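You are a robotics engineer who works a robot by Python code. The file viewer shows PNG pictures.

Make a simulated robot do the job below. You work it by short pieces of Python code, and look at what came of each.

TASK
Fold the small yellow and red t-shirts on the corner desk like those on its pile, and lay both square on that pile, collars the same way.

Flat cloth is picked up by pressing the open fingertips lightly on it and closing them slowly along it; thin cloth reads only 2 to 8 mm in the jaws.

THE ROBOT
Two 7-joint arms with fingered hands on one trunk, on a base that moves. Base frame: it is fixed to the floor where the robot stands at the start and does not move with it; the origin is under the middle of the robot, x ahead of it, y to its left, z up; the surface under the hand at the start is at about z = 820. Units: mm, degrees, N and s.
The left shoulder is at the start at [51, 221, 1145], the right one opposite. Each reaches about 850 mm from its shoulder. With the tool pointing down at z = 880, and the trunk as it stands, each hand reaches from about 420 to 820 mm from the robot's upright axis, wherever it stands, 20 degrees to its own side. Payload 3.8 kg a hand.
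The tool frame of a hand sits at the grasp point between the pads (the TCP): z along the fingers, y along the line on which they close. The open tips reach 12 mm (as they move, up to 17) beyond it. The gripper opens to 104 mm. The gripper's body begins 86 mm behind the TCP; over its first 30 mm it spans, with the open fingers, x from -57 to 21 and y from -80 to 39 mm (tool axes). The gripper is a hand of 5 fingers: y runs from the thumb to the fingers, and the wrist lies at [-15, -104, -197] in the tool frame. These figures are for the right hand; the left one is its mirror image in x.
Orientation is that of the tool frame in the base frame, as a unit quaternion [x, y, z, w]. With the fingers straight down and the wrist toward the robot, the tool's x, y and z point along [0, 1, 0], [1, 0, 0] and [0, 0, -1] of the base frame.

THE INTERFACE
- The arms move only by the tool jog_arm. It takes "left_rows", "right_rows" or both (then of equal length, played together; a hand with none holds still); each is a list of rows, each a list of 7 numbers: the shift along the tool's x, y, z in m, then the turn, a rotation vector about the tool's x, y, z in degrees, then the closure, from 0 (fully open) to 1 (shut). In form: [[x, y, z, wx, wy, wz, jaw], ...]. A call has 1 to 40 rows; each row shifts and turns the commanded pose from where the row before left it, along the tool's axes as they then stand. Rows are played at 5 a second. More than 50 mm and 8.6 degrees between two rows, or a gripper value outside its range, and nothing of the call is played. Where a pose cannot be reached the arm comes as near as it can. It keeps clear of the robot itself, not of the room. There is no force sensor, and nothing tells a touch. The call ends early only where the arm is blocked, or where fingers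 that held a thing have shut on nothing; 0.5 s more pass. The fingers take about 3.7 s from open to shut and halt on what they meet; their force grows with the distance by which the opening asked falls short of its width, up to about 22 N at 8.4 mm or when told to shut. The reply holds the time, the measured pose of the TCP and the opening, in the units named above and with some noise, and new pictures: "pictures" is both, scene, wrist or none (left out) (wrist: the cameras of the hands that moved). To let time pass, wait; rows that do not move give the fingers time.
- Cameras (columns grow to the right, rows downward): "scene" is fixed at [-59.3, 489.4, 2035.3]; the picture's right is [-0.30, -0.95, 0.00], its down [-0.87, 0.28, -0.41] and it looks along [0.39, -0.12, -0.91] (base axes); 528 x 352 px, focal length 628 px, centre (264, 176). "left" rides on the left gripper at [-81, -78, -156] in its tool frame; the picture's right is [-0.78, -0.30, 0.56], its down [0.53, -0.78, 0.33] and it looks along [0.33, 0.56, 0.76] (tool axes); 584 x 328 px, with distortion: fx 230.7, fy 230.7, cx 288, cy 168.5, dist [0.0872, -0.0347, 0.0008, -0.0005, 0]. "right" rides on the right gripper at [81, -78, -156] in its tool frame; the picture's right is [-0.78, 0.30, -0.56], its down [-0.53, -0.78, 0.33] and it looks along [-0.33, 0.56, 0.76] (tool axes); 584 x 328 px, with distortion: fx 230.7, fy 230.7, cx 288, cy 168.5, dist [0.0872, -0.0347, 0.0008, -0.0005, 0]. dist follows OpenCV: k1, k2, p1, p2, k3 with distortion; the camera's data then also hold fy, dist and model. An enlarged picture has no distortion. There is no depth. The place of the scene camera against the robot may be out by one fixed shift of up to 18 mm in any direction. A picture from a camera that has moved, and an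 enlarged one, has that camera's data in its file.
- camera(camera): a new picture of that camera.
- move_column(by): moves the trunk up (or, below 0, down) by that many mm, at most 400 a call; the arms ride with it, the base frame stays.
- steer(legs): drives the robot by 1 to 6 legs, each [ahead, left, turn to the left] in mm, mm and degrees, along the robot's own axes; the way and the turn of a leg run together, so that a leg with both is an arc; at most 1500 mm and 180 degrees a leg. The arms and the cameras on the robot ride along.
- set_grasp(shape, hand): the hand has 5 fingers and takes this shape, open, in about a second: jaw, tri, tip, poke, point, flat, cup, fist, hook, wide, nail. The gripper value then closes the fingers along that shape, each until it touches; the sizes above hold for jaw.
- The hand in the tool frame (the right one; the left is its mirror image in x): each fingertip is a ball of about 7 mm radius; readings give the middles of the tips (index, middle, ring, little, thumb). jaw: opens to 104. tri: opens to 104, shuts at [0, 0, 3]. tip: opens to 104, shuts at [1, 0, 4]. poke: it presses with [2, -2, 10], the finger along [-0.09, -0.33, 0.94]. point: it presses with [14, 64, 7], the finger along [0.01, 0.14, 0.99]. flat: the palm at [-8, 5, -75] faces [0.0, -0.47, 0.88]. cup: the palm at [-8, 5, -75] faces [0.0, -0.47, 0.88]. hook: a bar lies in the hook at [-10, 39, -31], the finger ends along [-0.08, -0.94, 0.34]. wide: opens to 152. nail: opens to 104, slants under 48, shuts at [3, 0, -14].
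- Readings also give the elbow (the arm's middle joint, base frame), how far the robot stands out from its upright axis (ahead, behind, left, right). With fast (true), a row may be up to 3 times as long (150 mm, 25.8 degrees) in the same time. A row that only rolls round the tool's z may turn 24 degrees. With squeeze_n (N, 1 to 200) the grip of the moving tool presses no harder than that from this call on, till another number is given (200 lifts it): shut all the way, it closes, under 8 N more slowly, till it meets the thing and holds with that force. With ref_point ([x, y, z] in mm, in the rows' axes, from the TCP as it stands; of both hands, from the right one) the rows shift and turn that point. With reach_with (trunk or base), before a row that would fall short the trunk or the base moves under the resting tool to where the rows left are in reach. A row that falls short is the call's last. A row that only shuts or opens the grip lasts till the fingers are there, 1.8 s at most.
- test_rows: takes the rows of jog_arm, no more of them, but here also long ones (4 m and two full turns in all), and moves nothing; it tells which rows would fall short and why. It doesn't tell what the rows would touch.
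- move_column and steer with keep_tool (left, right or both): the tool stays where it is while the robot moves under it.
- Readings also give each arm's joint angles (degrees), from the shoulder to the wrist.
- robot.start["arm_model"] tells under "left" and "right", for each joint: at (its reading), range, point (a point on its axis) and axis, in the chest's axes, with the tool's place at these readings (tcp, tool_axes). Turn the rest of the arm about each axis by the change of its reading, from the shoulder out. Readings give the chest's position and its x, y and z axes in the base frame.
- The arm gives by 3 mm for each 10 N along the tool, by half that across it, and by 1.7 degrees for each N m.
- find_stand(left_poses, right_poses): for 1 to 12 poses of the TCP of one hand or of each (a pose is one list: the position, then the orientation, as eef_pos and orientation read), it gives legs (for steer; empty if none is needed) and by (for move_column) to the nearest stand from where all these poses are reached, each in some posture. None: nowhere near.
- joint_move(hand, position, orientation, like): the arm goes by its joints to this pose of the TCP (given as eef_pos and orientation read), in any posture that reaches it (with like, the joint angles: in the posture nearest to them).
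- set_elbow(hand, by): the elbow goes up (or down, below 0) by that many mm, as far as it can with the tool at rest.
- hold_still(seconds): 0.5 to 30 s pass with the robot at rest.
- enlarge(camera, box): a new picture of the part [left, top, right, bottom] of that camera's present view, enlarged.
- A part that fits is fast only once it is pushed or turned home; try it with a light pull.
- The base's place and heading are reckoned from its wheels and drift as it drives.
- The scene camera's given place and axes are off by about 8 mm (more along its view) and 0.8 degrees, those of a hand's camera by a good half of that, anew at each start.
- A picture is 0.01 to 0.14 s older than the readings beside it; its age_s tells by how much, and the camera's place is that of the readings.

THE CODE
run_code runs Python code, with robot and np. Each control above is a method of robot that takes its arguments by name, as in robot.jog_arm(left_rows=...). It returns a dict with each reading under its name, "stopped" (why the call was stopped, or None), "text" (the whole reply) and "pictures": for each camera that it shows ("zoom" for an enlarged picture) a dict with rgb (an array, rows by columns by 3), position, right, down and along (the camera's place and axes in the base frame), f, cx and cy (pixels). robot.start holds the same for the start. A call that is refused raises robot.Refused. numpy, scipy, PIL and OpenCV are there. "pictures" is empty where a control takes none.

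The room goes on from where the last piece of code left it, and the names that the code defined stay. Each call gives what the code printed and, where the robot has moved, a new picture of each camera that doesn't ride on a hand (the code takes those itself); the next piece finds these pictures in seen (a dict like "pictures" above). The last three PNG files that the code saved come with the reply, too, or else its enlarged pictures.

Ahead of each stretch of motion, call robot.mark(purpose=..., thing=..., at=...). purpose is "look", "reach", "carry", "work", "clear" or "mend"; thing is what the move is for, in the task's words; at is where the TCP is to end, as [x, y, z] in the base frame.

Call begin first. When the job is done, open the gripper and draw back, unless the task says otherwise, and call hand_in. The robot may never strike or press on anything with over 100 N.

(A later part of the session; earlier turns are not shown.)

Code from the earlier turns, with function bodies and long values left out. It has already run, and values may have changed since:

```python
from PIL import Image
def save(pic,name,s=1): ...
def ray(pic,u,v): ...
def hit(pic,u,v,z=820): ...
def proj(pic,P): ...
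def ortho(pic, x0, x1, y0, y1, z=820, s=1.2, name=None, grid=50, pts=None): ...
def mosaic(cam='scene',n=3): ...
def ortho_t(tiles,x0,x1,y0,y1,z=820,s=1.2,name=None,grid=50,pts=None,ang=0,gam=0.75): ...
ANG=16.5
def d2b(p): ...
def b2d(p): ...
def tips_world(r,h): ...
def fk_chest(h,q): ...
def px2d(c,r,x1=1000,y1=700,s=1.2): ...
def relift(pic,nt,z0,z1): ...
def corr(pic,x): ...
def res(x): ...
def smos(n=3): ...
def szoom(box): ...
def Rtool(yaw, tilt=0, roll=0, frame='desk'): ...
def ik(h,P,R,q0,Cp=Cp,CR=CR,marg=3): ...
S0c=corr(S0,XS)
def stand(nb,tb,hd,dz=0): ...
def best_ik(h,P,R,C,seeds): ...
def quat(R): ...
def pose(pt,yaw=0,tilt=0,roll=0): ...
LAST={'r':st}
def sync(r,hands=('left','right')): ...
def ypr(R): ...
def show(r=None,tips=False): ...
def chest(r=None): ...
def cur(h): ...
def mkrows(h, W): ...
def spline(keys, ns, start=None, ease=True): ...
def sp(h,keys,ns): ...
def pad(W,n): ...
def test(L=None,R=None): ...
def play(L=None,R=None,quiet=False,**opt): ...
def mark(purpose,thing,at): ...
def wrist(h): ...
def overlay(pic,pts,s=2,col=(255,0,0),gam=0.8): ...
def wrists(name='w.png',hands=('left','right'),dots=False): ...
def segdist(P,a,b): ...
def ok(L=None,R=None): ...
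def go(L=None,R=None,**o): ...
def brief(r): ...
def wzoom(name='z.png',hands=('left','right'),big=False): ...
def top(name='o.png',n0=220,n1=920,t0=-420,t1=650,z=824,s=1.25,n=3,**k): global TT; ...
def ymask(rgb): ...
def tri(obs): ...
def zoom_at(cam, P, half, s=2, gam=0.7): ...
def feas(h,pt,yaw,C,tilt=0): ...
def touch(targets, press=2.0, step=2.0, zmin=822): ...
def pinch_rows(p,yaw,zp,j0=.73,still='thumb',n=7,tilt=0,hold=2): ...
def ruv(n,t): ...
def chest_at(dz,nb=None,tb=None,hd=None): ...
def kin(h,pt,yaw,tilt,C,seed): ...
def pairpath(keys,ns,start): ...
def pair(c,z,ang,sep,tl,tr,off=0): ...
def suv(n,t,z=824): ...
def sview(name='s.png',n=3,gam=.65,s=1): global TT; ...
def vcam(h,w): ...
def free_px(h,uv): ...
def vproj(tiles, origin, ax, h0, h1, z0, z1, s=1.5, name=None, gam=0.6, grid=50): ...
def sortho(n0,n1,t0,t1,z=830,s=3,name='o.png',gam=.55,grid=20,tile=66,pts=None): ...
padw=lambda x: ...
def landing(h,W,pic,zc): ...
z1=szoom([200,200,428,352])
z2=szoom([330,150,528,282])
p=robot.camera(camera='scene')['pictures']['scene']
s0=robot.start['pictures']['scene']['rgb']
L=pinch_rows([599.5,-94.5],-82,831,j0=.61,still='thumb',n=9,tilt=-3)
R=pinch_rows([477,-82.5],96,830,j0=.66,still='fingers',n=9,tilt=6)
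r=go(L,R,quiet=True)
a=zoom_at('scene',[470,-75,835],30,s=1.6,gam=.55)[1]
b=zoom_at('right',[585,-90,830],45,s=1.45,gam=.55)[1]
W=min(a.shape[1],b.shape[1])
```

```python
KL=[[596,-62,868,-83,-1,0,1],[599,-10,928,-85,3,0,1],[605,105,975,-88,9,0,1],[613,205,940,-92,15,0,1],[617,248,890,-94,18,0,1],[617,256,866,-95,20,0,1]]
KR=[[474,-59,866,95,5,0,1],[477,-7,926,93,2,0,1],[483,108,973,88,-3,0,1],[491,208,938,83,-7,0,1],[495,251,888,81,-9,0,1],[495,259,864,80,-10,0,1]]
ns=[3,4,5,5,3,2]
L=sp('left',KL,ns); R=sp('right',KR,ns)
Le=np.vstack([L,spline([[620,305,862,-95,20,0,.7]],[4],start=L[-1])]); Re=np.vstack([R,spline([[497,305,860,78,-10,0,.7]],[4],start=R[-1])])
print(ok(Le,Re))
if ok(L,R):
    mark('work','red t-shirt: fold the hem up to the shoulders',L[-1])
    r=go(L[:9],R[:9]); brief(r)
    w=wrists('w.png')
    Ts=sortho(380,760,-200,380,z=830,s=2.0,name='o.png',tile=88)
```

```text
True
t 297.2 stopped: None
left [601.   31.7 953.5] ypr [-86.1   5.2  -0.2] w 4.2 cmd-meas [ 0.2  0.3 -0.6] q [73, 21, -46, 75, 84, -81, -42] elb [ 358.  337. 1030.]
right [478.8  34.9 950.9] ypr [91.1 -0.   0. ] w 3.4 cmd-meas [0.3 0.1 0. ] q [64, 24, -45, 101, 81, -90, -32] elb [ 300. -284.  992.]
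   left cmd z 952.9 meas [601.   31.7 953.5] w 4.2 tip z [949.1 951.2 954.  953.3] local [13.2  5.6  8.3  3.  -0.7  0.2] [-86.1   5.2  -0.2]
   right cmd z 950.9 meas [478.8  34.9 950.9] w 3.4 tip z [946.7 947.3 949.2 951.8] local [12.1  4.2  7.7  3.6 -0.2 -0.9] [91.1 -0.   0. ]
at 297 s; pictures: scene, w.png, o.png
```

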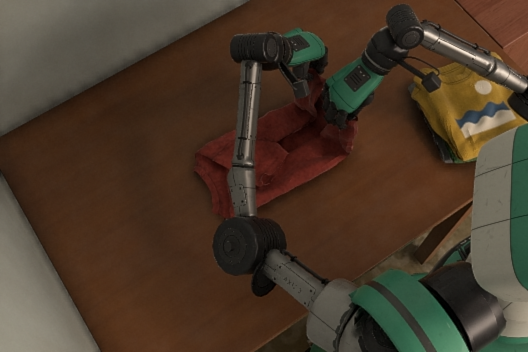

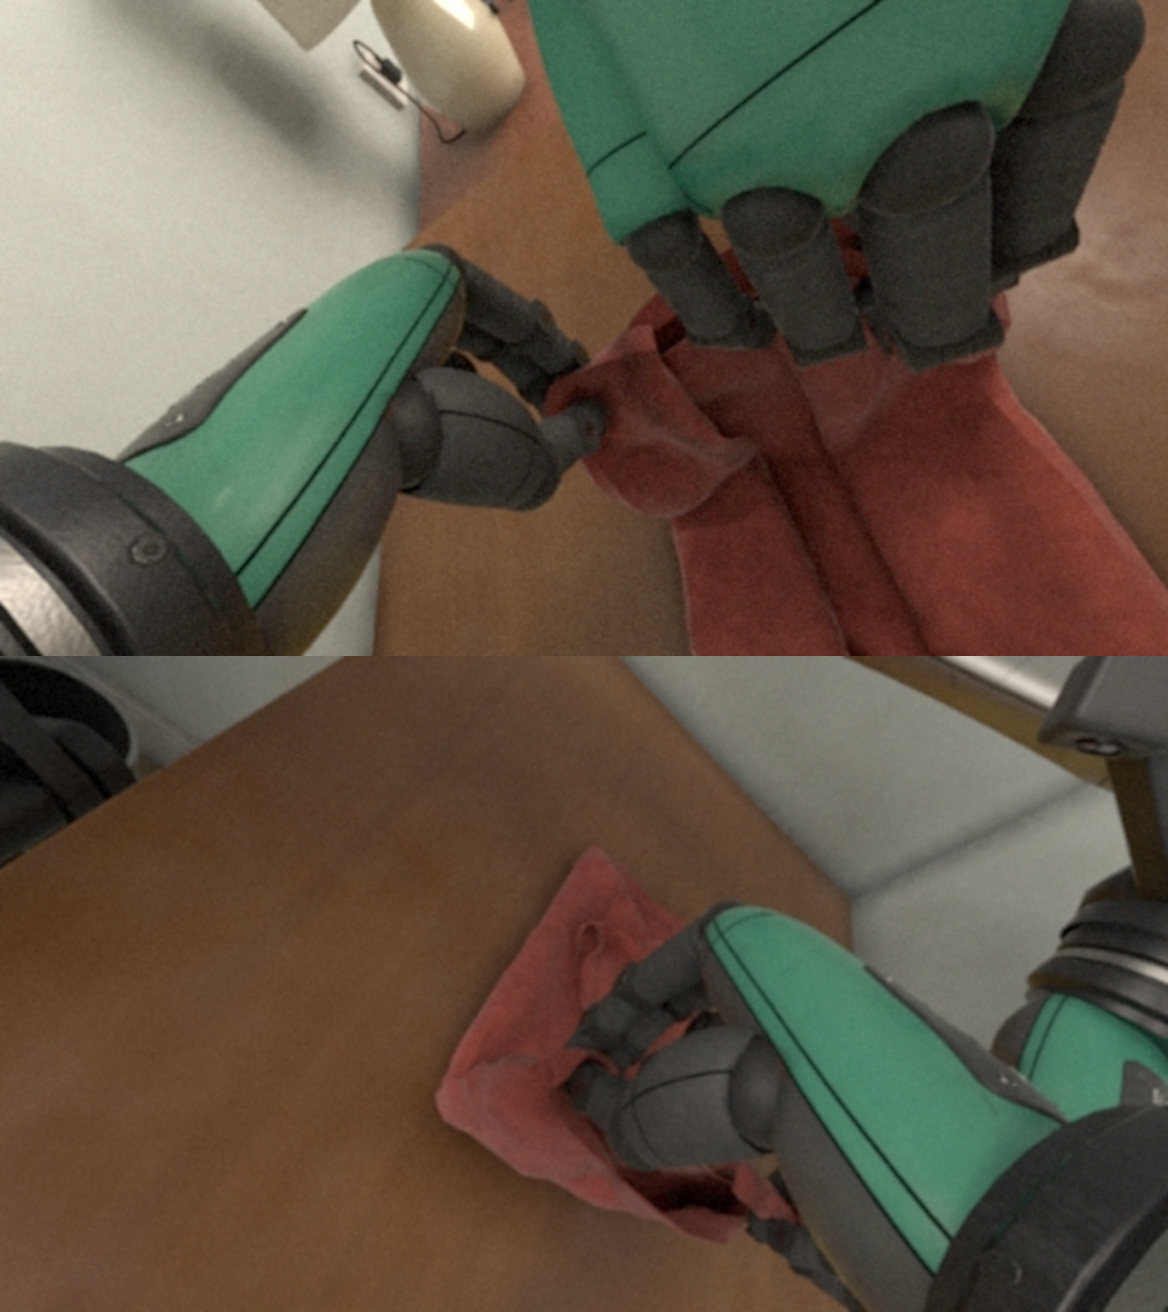

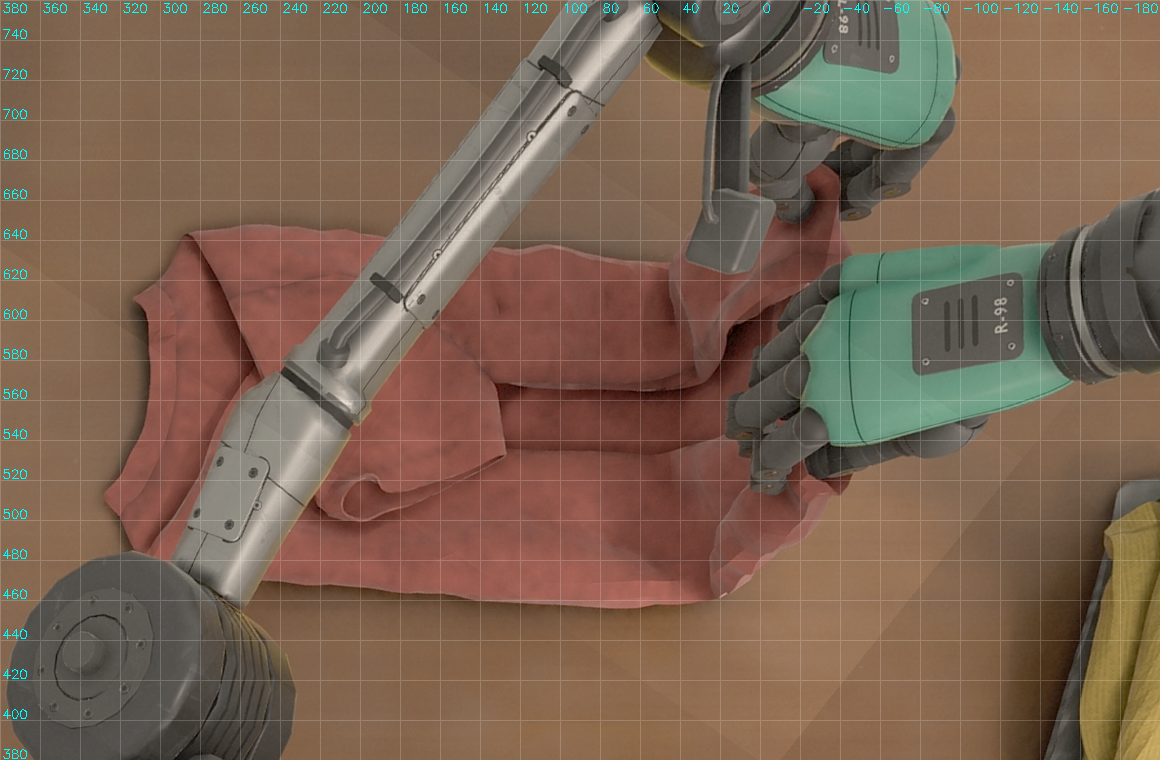

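```python
r=go(L[9:],R[9:]); brief(r); print(r['stands out'])
w=wrists('w.png')
Ts=sortho(380,760,-40,400,z=835,s=2.4,name='o.png',tile=88)
```

```text
t 300.9 stopped: None
left [617.1 255.5 866.5] ypr [-95.   19.7  -0. ] w 4.2 cmd-meas [-0.1  0.5 -0.5] q [63, 34, -32, 50, 102, -96, -88] elb [ 316.  407. 1009.]
right [495.1 257.9 864.4] ypr [80.1 -9.9  0.2] w 3.4 cmd-meas [-0.1  1.1 -0.4] q [85, -11, -82, 61, 80, -66, -14] elb [ 347. -105. 1073.]
   left cmd z 866.0 meas [617.1 255.5 866.5] w 4.2 tip z [865.7 866.5 868.1 866.1] local [13.2  5.6  8.3  3.  -0.7  0.2] [-95.   19.7  -0. ]
   right cmd z 864.0 meas [495.1 257.9 864.4] w 3.4 tip z [858.2 859.5 862.2 865.2] local [12.1  4.2  7.7  3.6  0.6 -0.9] [80.1 -9.9  0.2]
[640.0, 350.0, 460.0, 360.0]
at 301 s; pictures: scene, w.png, o.png
```

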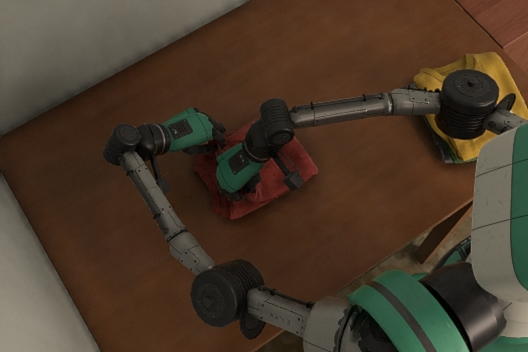

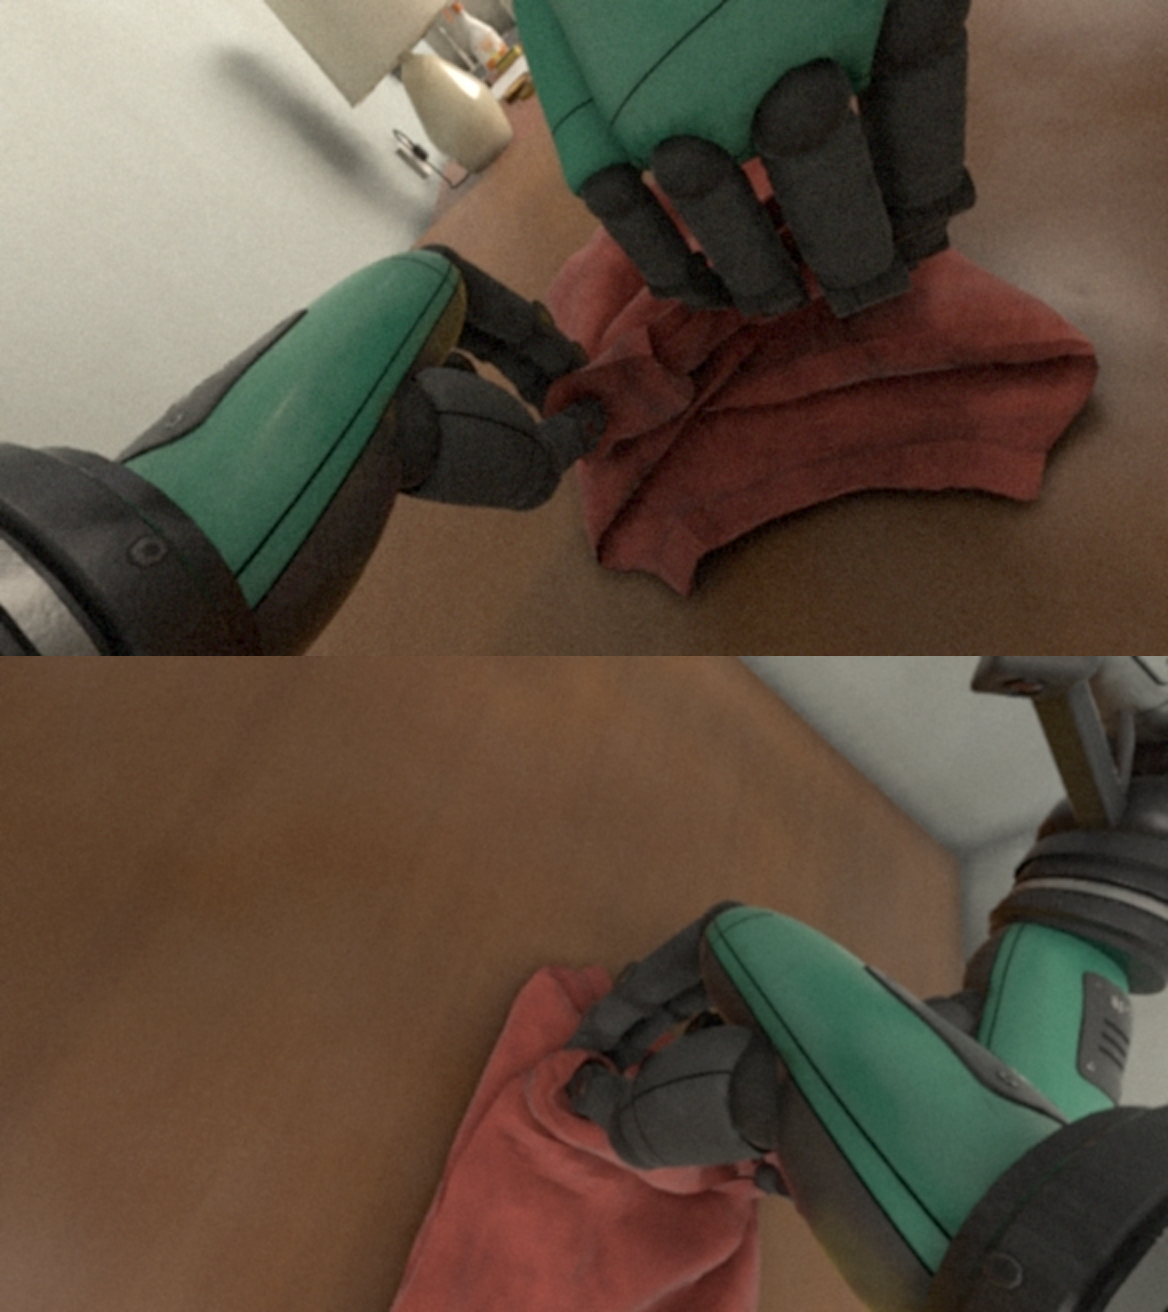

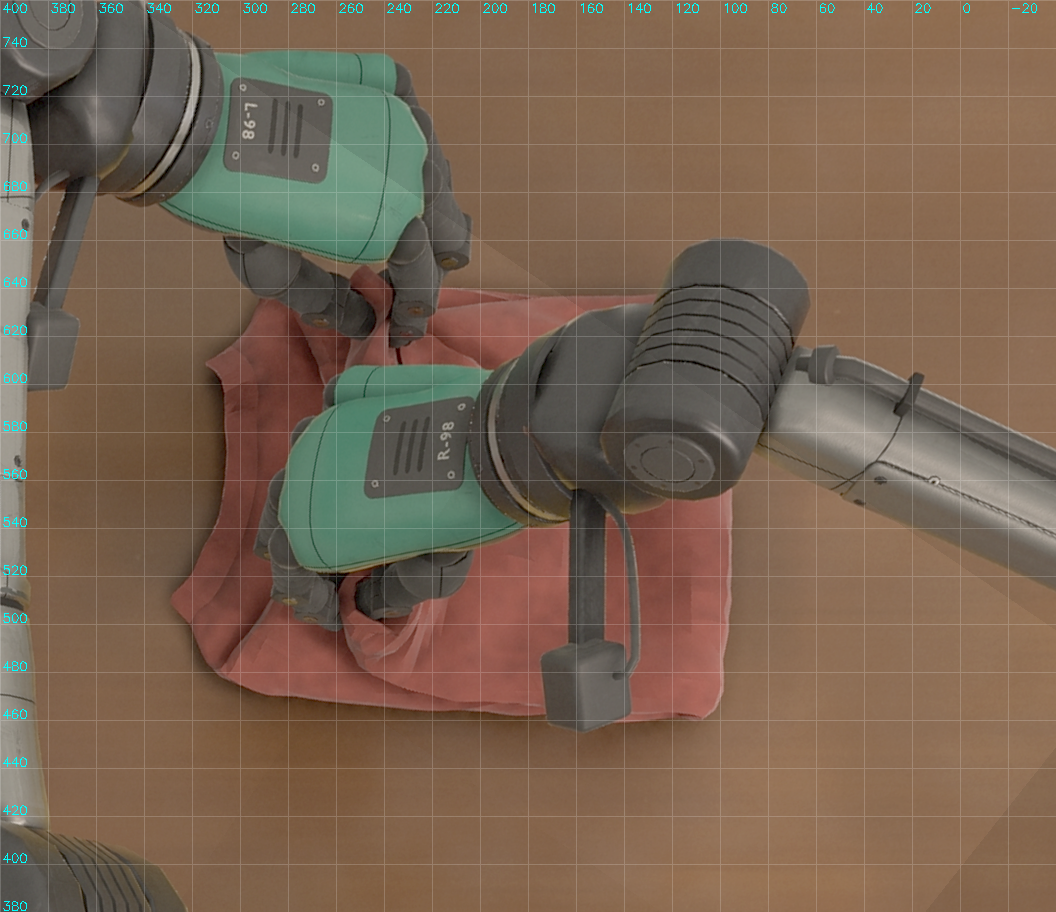

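```python
L=sp('left',[[618,273,860,-95,20,0,1],[619,283,857,-95,20,0,.9],[620,296,856,-95,20,0,.8],[621,314,859,-95,20,0,.76],[621,322,885,-94,17,0,.72],[619,290,935,-92,10,0,.66]],[2,2,2,2,2,4])
R=sp('right',[[494,277,858,79,-10,0,1],[494,287,855,79,-10,0,.9],[495,300,854,78,-10,0,.8],[495,318,857,76,-10,0,.76],[495,326,884,76,-8,0,.72],[492,292,935,80,-2,0,.69]],[2,2,2,2,2,4])
L=np.vstack([L,spline([[612,190,900,-88,-3,0,.62]],[5],start=L[-1])]); R=np.vstack([R,spline([[487,195,900,90,8,0,.69]],[5],start=R[-1])])
mark('clear','red t-shirt: let go of the hem',L[13])
r=go(L[:14],R[:14]); brief(r); print(r['stands out'])
w=wrists('w.png')
Ts=sortho(400,700,40,380,z=835,s=3,name='o.png',tile=66)
```

```text
right hand would fall short: row 8, 9 (row 8: joint 2 at its end (1 is at the shoulder); short by 6.0 mm and 1.0 degrees; another posture of the arm reaches the last pose; with reach_with the robot looks for a place from which the rows are in reach)
Traceback (most recent call last):
  File "code118", line 5, in <module>
    r=go(L[:14],R[:14]); brief(r); print(r['stands out'])
  File "code13", line 17, in go
    if not ok(L,R): raise RuntimeError('not played')
                    ^^^^^^^^^^^^^^^^^^^^^^^^^^^^^^^^
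RuntimeError: not played
at 301 s; pictures: scene
```

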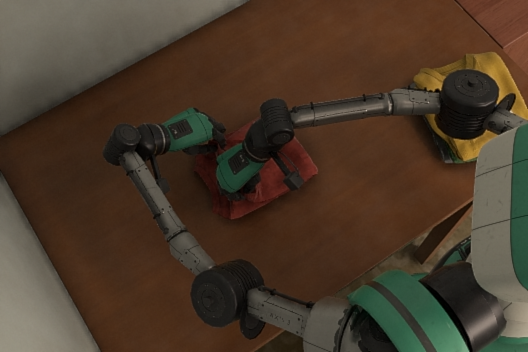

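```python
L=sp('left',[[618,273,860,-95,20,0,1],[619,283,857,-95,20,0,.9],[620,296,856,-95,20,0,.8],[621,314,859,-95,20,0,.76],[621,322,885,-94,17,0,.72],[619,290,935,-92,10,0,.66]],[2,2,2,2,2,4])
R=sp('right',[[494,277,858,80,-9,0,1],[494,287,855,80,-7,0,.9],[495,300,854,80,-4,0,.8],[495,319,857,80,-1,0,.76],[495,327,884,80,1,0,.72],[492,292,935,83,3,0,.69]],[2,2,2,2,2,4])
mark('clear','red t-shirt: let go of the hem',L[13])
r=go(L,R); brief(r); print(r['stands out'])
w=wrists('w.png')
Ts=sortho(400,700,40,380,z=835,s=3,name='o.png',tile=66)
```

```text
t 304.2 stopped: None
left [618.4 289.  935.7] ypr [-92.2   9.9  -0.1] w 35.3 cmd-meas [ 0.6  1.  -0.7] q [69, 39, -32, 59, 97, -99, -76] elb [ 318.  428. 1039.]
right [491.8 290.3 935.2] ypr [82.9  3.2  0.2] w 30.5 cmd-meas [ 0.2  1.7 -0.2] q [95, -6, -86, 68, 95, -53, -15] elb [ 357. -126. 1117.]
   left cmd z 935.0 meas [618.4 289.  935.7] w 35.3 tip z [935.6 936.2 939.1 928.4] local [ 23.9   4.3  24.    3.7 -26.    2.9] [-92.2   9.9  -0.1]
   right cmd z 935.0 meas [491.8 290.3 935.2] w 30.5 tip z [931.9 933.  935.7 930.8] local [ 23.    4.6  23.3   3.5 -24.1   3. ] [82.9  3.2  0.2]
[640.0, 350.0, 470.0, 360.0]
at 304 s; pictures: scene, w.png, o.png
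```

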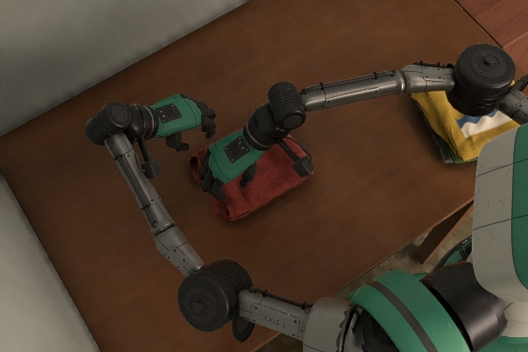

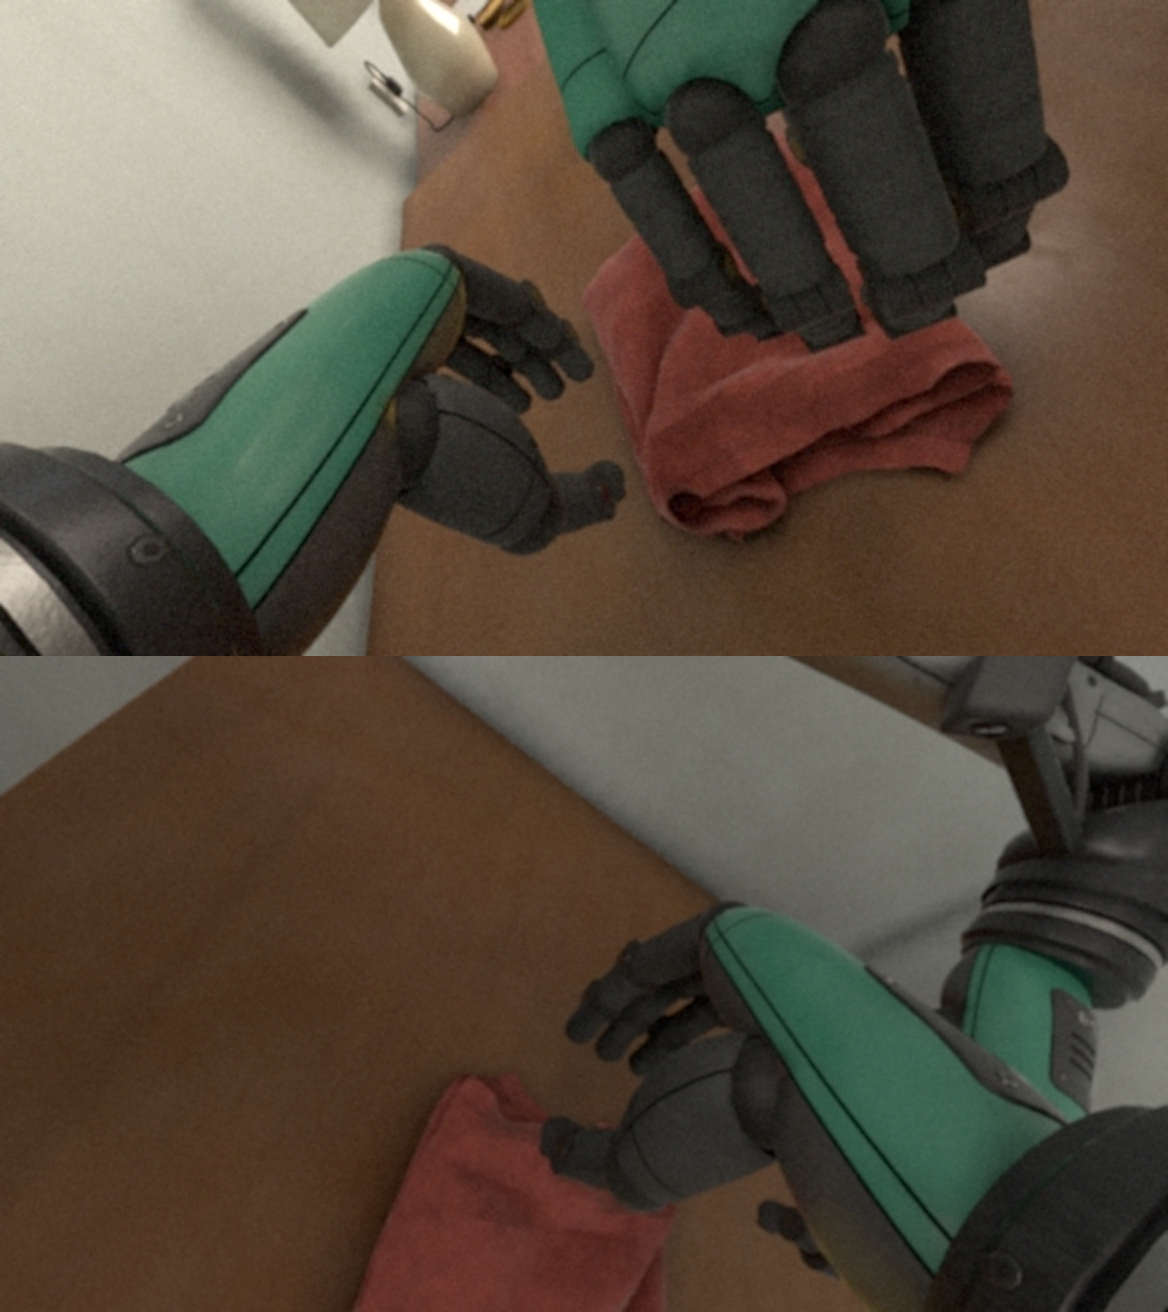

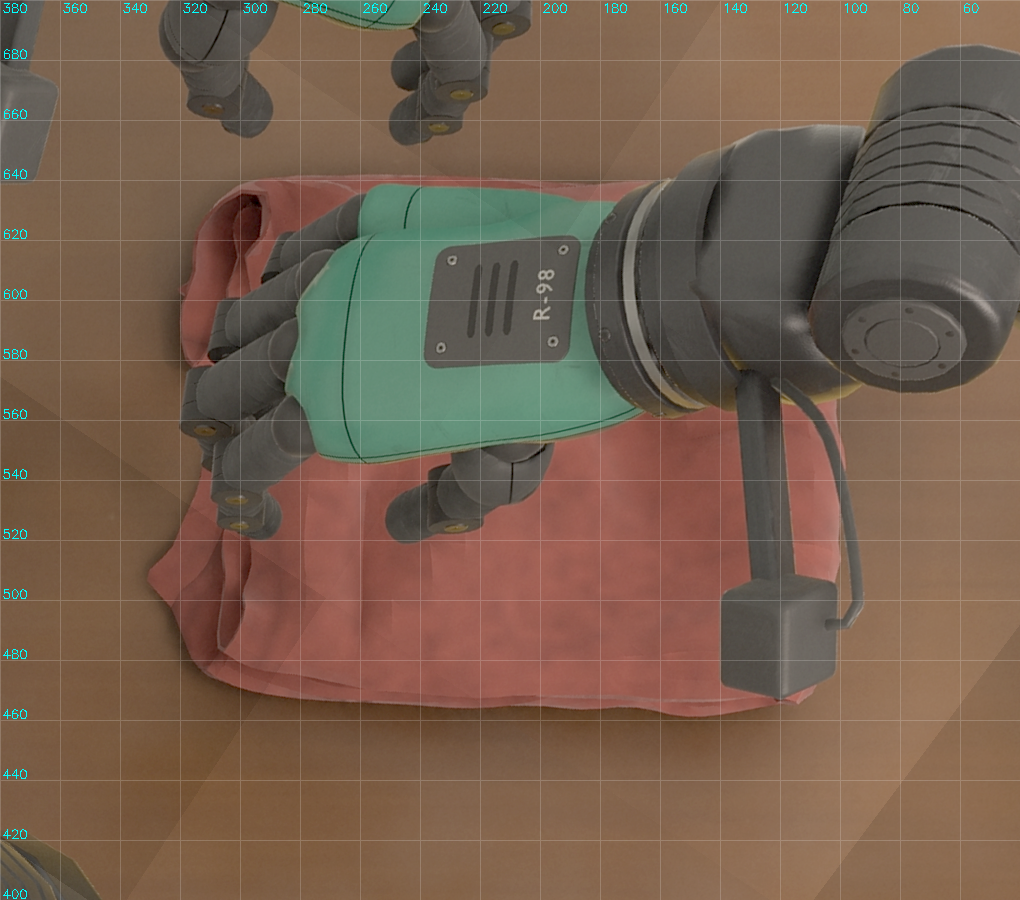

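```python
L=sp('left',[[614,190,918,-89,1,0,.63],[611,122,880,-88,-7,0,.62]],[4,4])
R=sp('right',[[489,195,918,89,8,0,.67],[488,126,880,92,11,0,.66]],[4,4])
mark('reach','red t-shirt: fold edge of the packet',[611,120,832])
r=go(L,R); 
z=wzoom('z.png',big=True)
Wl=[611,120,831.5,-88,-7,0];Wr=[488,124,830.5,92,11,0]
ims=[]
for h,W,box,zc in(('left',Wl,(540,670,60,190),835),('right',Wr,(430,560,60,190),832)):
    P=landing(h,W,z[h],zc); print(h,P.round(1))
    ims.append(ortho_t(z[h],*box,z=zc,s=4.5,ang=ANG,grid=20,gam=.6,pts=P))
Image.fromarray(np.hstack(ims)).save('o2.png')
Ts=sortho(400,700,40,380,z=835,s=3,name='o.png',tile=66)
```

```text
t 306.3 stopped: None
left [611.3 120.9 880.8] ypr [-87.8  -7.1   0. ] w 38.9 cmd-meas [-0.3  1.1 -0.8] q [70, 26, -48, 72, 79, -87, -51] elb [ 345.  363. 1019.]
right [488.  125.  880.4] ypr [91.7 11.1  0.2] w 34.2 cmd-meas [ 0.   1.  -0.4] q [81, 26, -81, 92, 103, -52, -40] elb [ 325. -289. 1054.]
left [[605.6  94.6 823.9]
 [623.1  93.7 823.9]
 [640.1  94.5 826.8]
 [654.9  91.2 840. ]
 [610.5 147.1 831.4]]
right [[480.5 149.  831.1]
 [497.7 149.1 831.4]
 [515.6 150.2 833.8]
 [530.5 150.2 847.3]
 [488.7  99.7 822.8]]
at 306 s; pictures: scene, z.png, o2.png, o.png
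```

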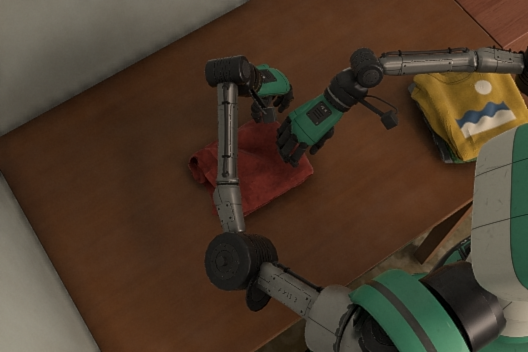

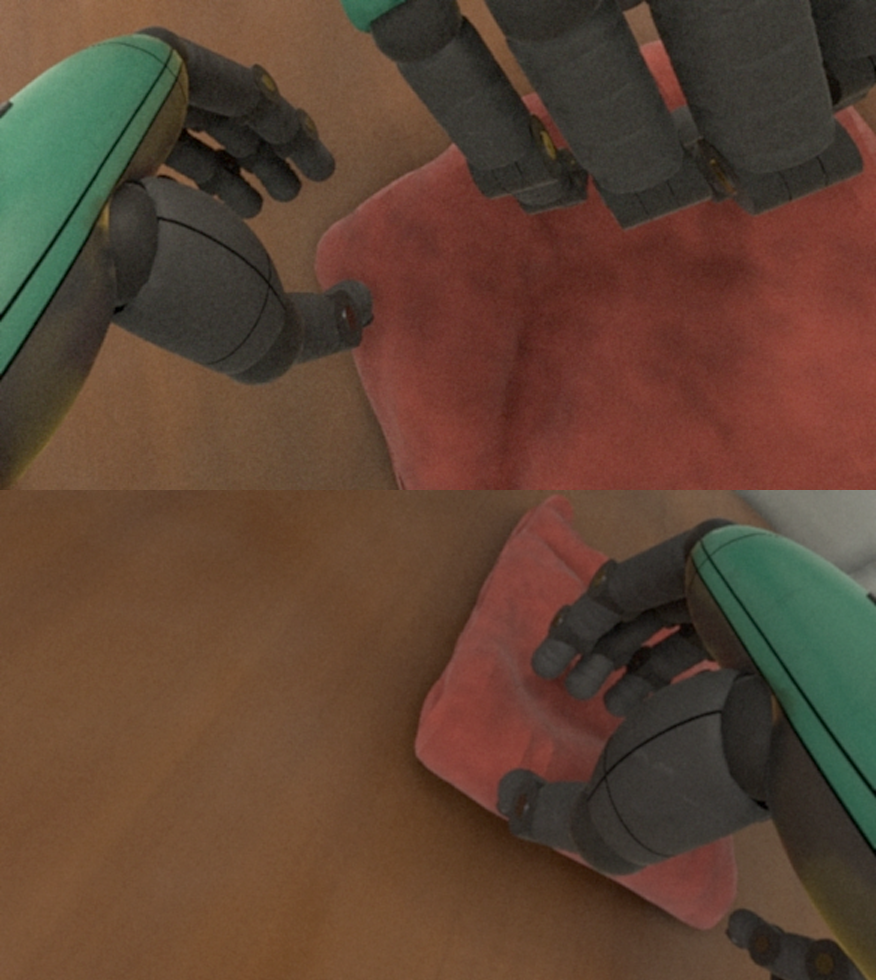

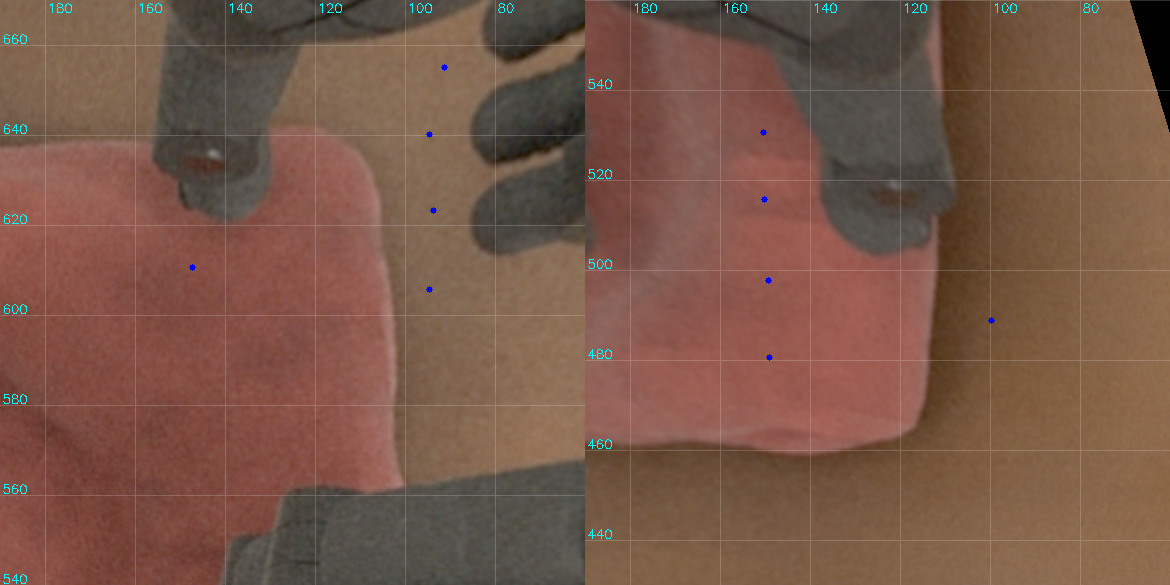

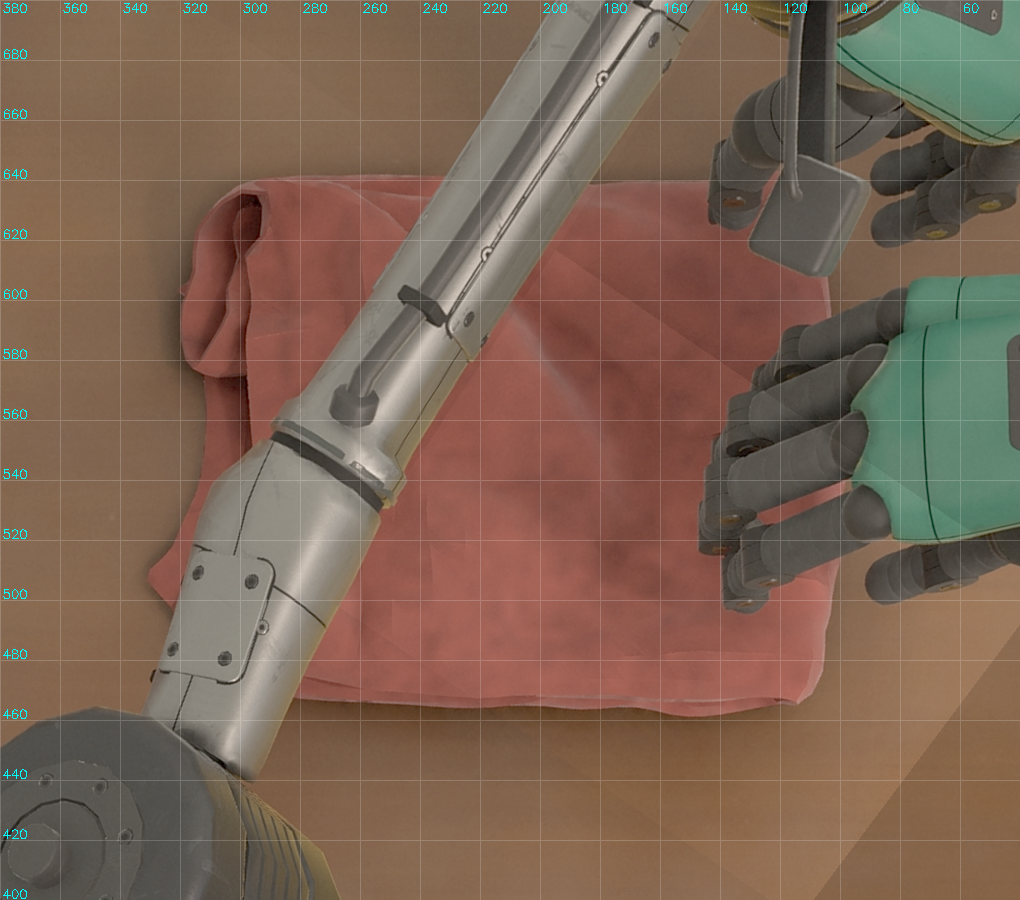

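```python
L=sp('left',[[612,121,850,-90,-7,0,.62],[612,121,831.5,-90,-7,0,.62]],[2,4])
R=sp('right',[[487.5,125.5,850,90,11,0,.66],[487.5,125.5,830.5,90,11,0,.66]],[2,4])
mark('reach','red t-shirt: pinch the packet by its fold edge',L[-1])
r=go(L,R,quiet=True); brief(r)
L=pinch_rows([612,121],-90,831.5,j0=.62,still='thumb',n=9,tilt=-7)
R=pinch_rows([487.5,125.5],90,830.5,j0=.66,still='fingers',n=9,tilt=11)
r=go(L,R); brief(r)
z=wzoom('z.png',big=True)
Ts=sortho(400,700,40,380,z=835,s=3,name='o.png',tile=66)
```

```text
left cmd z 831.5 meas [611.6 119.5 834. ] w 39.8 tip z [826.3 826.4 829.4 835.4] local [ 25.9   4.5  27.4   4.3 -28.3   2.1] [-90.1  -7.1   0.1]
   right cmd z 830.5 meas [487.5 123.9 833.2] w 34.7 tip z [833.9 834.1 836.4 825.5] local [ 24.9   4.2  24.5   3.8 -25.3   2.9] [90.2 11.   0.1]
t 310.7 stopped: None
left [611.  142.4 834.3] ypr [-90.1  -7.   -0. ] w 10.4 cmd-meas [ 1.   2.3 -2.8] q [66, 27, -48, 69, 79, -84, -58] elb [ 335.  369. 1003.]
right [487.9 138.7 833.5] ypr [90.1 11.1  0.1] w 11.8 cmd-meas [-0.4  2.4 -3. ] q [78, 24, -84, 89, 100, -46, -41] elb [ 325. -276. 1035.]
   left cmd z 831.5 meas [611.  142.4 834.3] w 10.4 tip z [828.5 828.  832.9 835.1] local [14.   4.1 13.2  4.7 -5.4 -0.1] [-90.1  -7.   -0. ]
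   right cmd z 830.5 meas [487.9 138.7 833.5] w 11.8 tip z [832.5 831.8 834.8 833.1] local [15.   4.  14.3  4.5 -4.1 -0.4] [90.1 11.1  0.1]
at 311 s; pictures: scene, z.png, o.png
```

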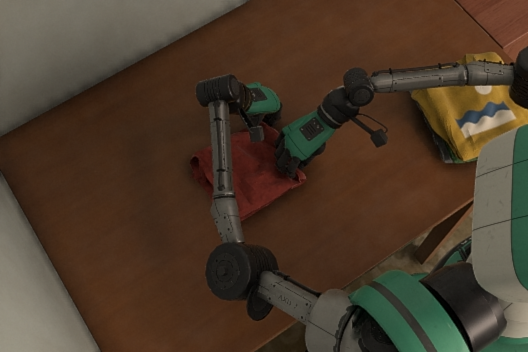

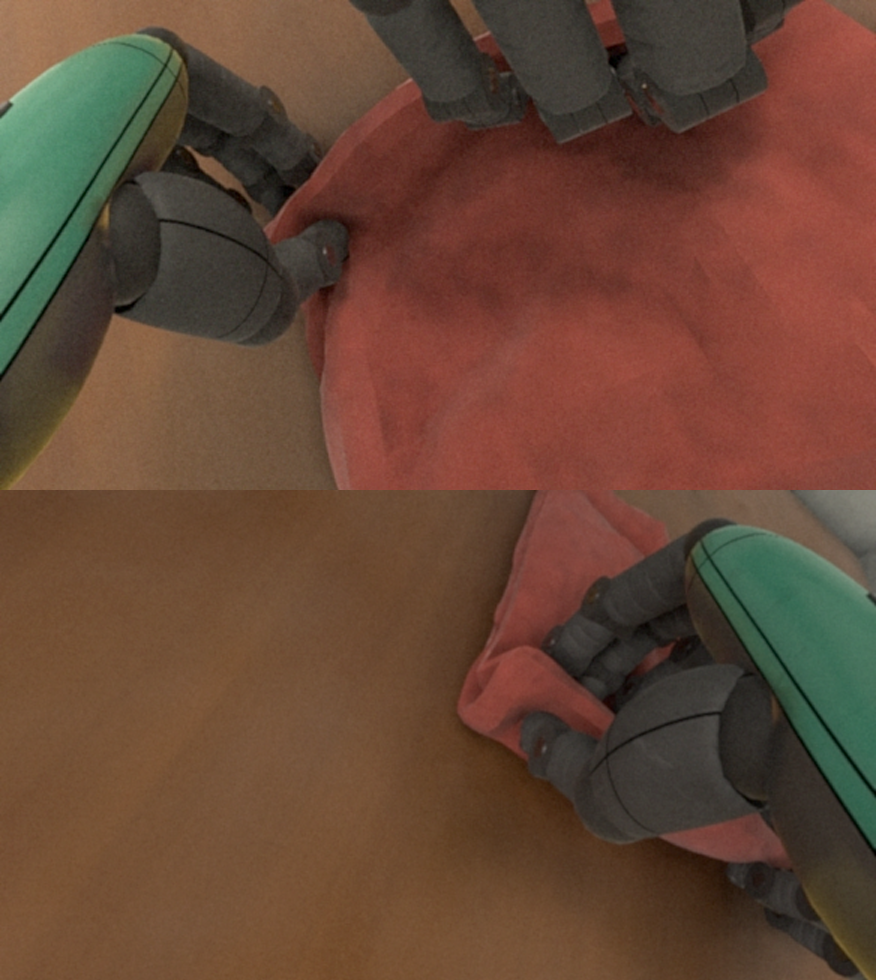

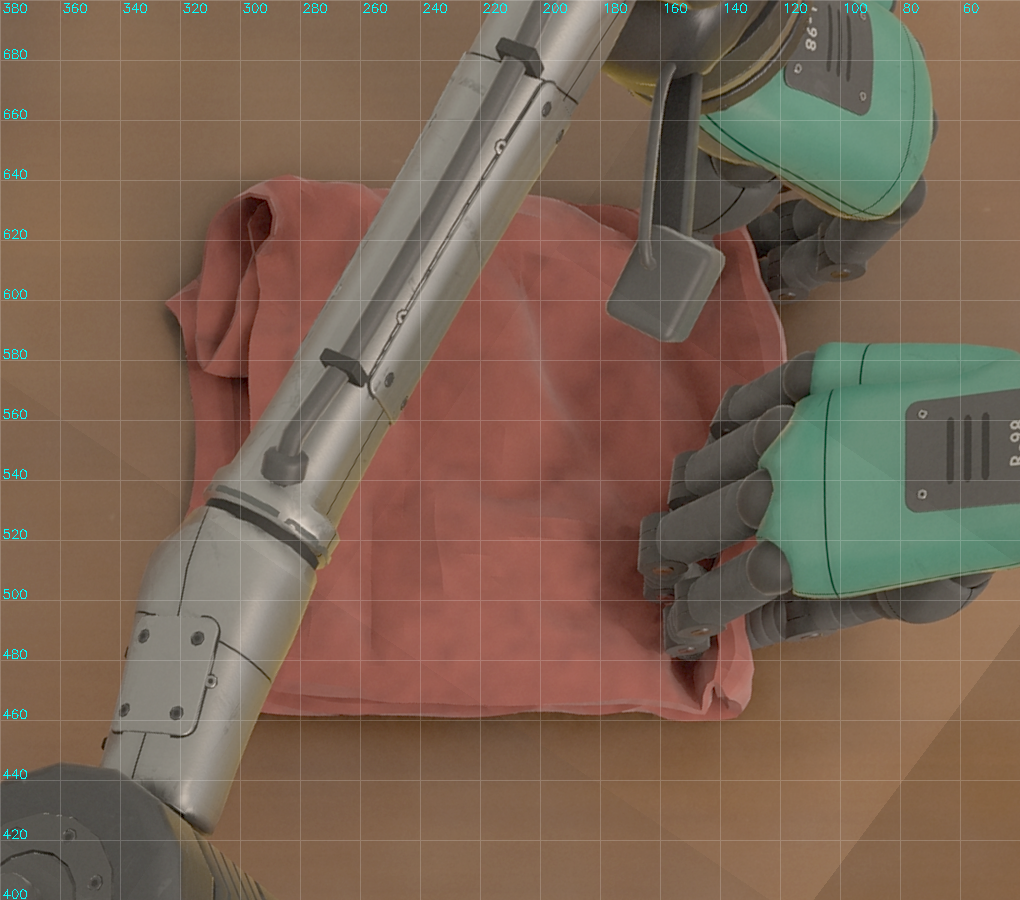

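```python
SEP=124.5
keys=[((550,160),1000,-86,SEP,0,3,-3),((515,60),1100,-62,SEP,12,-22,-5),((495,-130),1120,-32,SEP,15,-36,-5),((525,-272),1118,-12.5,SEP,15,-40,-5),((512,-270),1085,-12.5,SEP,15,-40,-5),((410,-249),999,-12.5,SEP,15,-35,-5),((342,-235),931,-12.5,SEP,16,-28,-4),((310,-228),895,-12.5,SEP,18,-25,-3)]
for dz in (80,100,125):
    C=chest_at(dz); print('dz',dz)
    for k in keys:
        l,r_=pair(*k); out=[]
        for h,W in(('left',l),('right',r_)):
            e,q=feas(h,W[:3],W[3],C,W[4]); out.append('%s e%.0f %s'%(h[0],e,np.round(q).astype(int).tolist()))
        print('  ',k[0],k[1],*out)
print(cur('left'),cur('right'))
```

```text
dz 80
   (550, 160) 1000 l e0 [59, 15, -18, 64, 62, -102, -65] r e0 [49, -7, -33, 82, 53, -94, -43]
   (515, 60) 1100 l e0 [50, 12, -13, 95, 58, -96, -29] r e0 [77, 11, -52, 89, 81, -112, -45]
   (495, -130) 1120 l e0 [51, -4, -36, 104, 18, -91, 16] r e0 [88, 48, -63, 107, 93, -112, -88]
   (525, -272) 1118 l e0 [71, -20, -56, 72, 8, -87, 50] r e0 [80, 61, -54, 96, 83, -112, -135]
   (512, -270) 1085 l e0 [63, -20, -56, 76, 2, -87, 49] r e0 [67, 61, -43, 101, 78, -112, -134]
   (410, -249) 999 l e0 [41, -14, -65, 97, -14, -93, 52] r e0 [24, 65, -12, 123, 76, -111, -128]
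   (342, -235) 931 l e0 [20, -11, -70, 103, -32, -88, 52] r e0 [1, 78, -7, 130, 81, -95, -126]
   (310, -228) 895 l e0 [14, -8, -75, 103, -40, -85, 58] r e0 [9, 89, -26, 132, 84, -82, -125]
dz 100
   (550, 160) 1000 l e0 [57, 14, -17, 61, 61, -100, -68] r e0 [46, -8, -33, 79, 51, -93, -46]
   (515, 60) 1100 l e0 [48, 12, -13, 94, 57, -94, -31] r e0 [72, 11, -51, 88, 77, -112, -47]
   (495, -130) 1120 l e0 [48, -3, -37, 104, 17, -88, 15] r e0 [81, 48, -61, 107, 89, -112, -89]
   (525, -272) 1118 l e0 [67, -20, -56, 71, 6, -85, 49] r e0 [72, 59, -48, 96, 79, -112, -136]
   (512, -270) 1085 l e0 [60, -20, -56, 75, -1, -85, 48] r e0 [60, 59, -38, 101, 74, -112, -135]
   (410, -249) 999 l e0 [33, -16, -63, 95, -20, -88, 48] r e0 [23, 67, -17, 121, 75, -106, -129]
   (342, -235) 931 l e0 [18, -10, -70, 101, -33, -85, 53] r e0 [2, 75, -12, 128, 78, -95, -127]
   (310, -228) 895 l e0 [13, -7, -74, 101, -41, -82, 59] r e0 [-3, 81, -17, 129, 78, -86, -126]
dz 125
   (550, 160) 1000 l e0 [55, 12, -15, 57, 57, -98, -71] r e0 [44, -8, -33, 76, 50, -90, -49]
   (515, 60) 1100 l e0 [44, 12, -14, 92, 57, -91, -33] r e0 [66, 10, -49, 88, 72, -112, -50]
   (495, -130) 1120 l e0 [43, -2, -37, 103, 16, -84, 14] r e0 [74, 46, -57, 107, 84, -112, -90]
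   (525, -272) 1118 l e0 [64, -19, -58, 70, 5, -82, 50] r e0 [63, 56, -42, 95, 73, -112, -137]
   (512, -270) 1085 l e0 [58, -18, -59, 73, 1, -81, 51] r e0 [52, 55, -33, 100, 68, -112, -137]
   (410, -249) 999 l e0 [28, -16, -61, 93, -23, -84, 47] r e0 [22, 67, -21, 119, 73, -102, -129]
   (342, -235) 931 l e0 [16, -10, -69, 97, -34, -81, 55] r e0 [5, 74, -20, 125, 75, -92, -128]
   (310, -228) 895 l e0 [11, -6, -74, 97, -41, -78, 62] r e0 [1, 76, -23, 126, 74, -86, -128]
[612.   144.76 831.5  -90.    -7.     0.     1.  ] [487.5  141.18 830.5   90.    11.     0.     1.  ]
at 311 s; pictures: none, as the robot has not moved
```

```python
st=((549.7,143),831,-88.3,SEP,-7,11,-1.7)
L,R=pairpath([((550,156),880,-88.3,SEP,-3,7,-2)],[4],st)
mark('carry','red t-shirt: folded packet to the pile',[313,-228,894])
r=go(L,R,quiet=True); brief(r)
r=robot.move_column(by=125); sync(r); show(r); brief(r)
w=wrists('w.png')
```

```text
left cmd z 880.0 meas [612.5 157.2 881.1] w 10.1 tip z [876.3 876.9 880.9 881.5] local [14.   4.1 12.1  3.6 -5.4 -0.1] [-90.  -3.  -0.]
   right cmd z 880.0 meas [487.6 152.8 881. ] w 9.5 tip z [878.9 879.3 881.2 880.1] local [14.5  3.9 13.6  3.4 -5.3  0.2] [89.6  7.1  0.2]
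t 314.6 stopped: None
left [ 612.3  156.6 1004. ] ypr [-90.2  -2.9  -0. ] w 9.5 cmd-meas [0. 0. 0.] q [61, 19, -32, 57, 70, -93, -66] elb [ 315.  335. 1142.]
right [ 488.1  152.5 1004.5] ypr [89.7  7.2  0.2] w 9.5 cmd-meas [0. 0. 0.] q [59, 11, -58, 80, 80, -70, -39] elb [ 286. -215. 1122.]
   left cmd z 1004.0 meas [ 612.3  156.6 1004. ] w 9.5 tip z [ 999.7  999.8 1003.8 1004.7] local [14.2  3.6 12.1  3.6 -5.5 -0.4] [-90.2  -2.9  -0. ]
   right cmd z 1004.5 meas [ 488.1  152.5 1004.5] w 9.5 tip z [1002.5 1002.8 1004.7 1003.6] local [14.5  3.9 13.6  3.4 -5.3  0.2] [89.7  7.2  0.2]
at 315 s; pictures: scene, w.png
```

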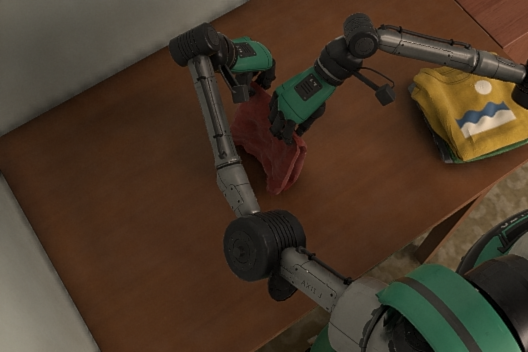

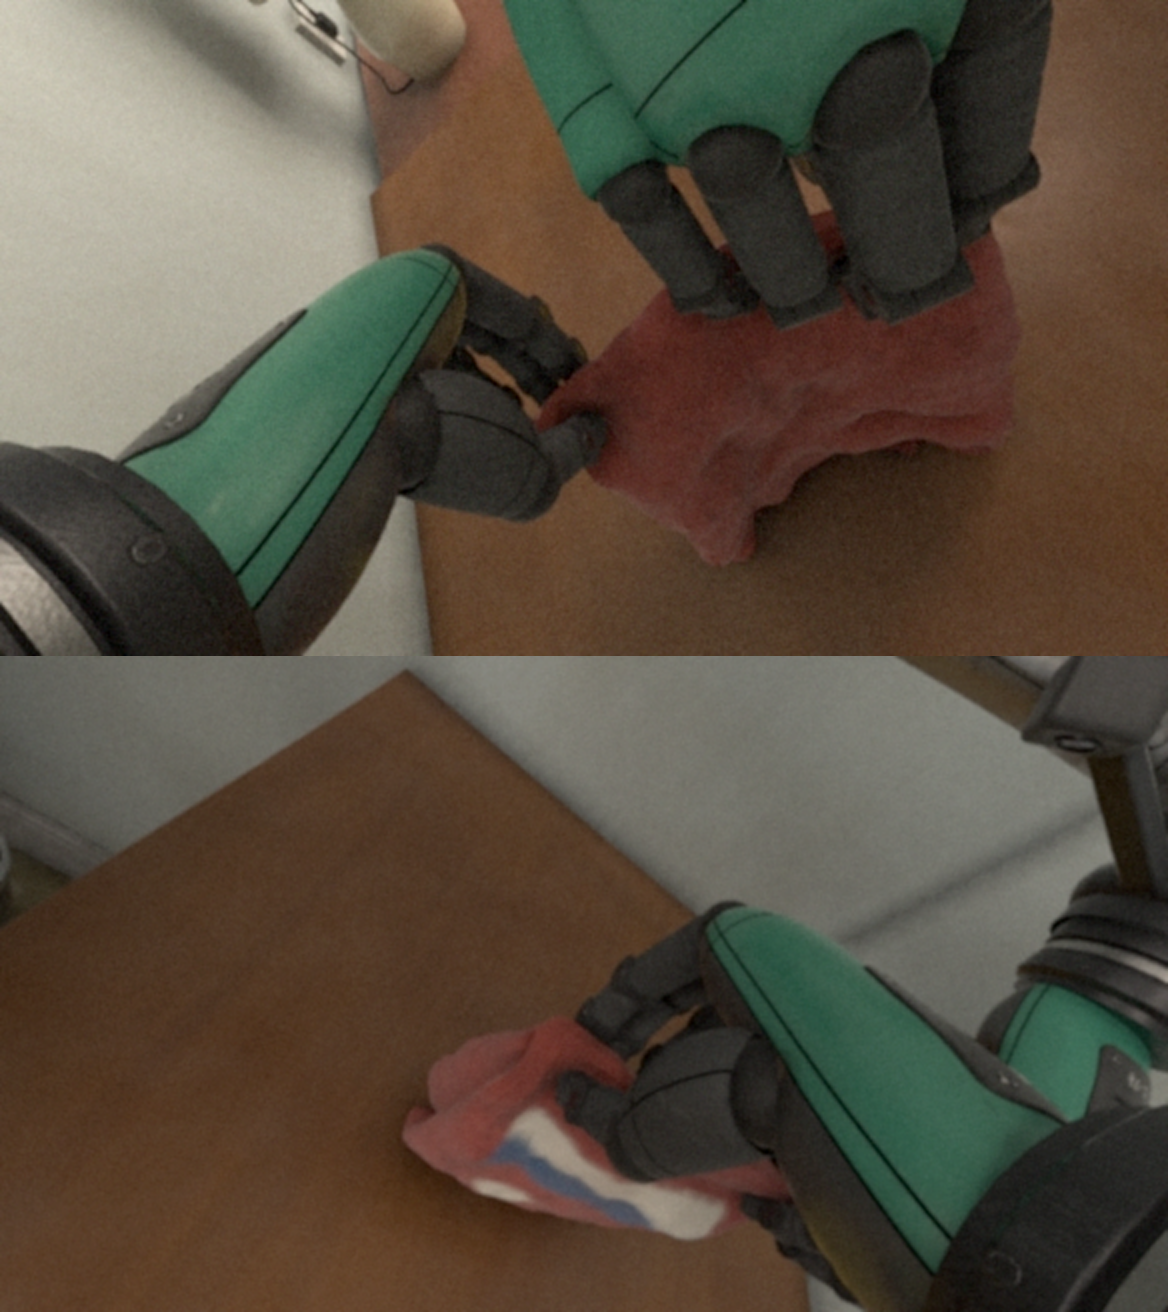

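```python
Tp=sortho(250,560,-420,-100,z=872,s=3,name='o.png',tile=50)
print(S0c['position'],b2d(S0c['position']))
```

```text
[ -43.3864285   500.82772443 2010.3958091 ] [ 100.64299492  492.5259174  2010.3958091 ]
at 315 s; pictures: o.png
```

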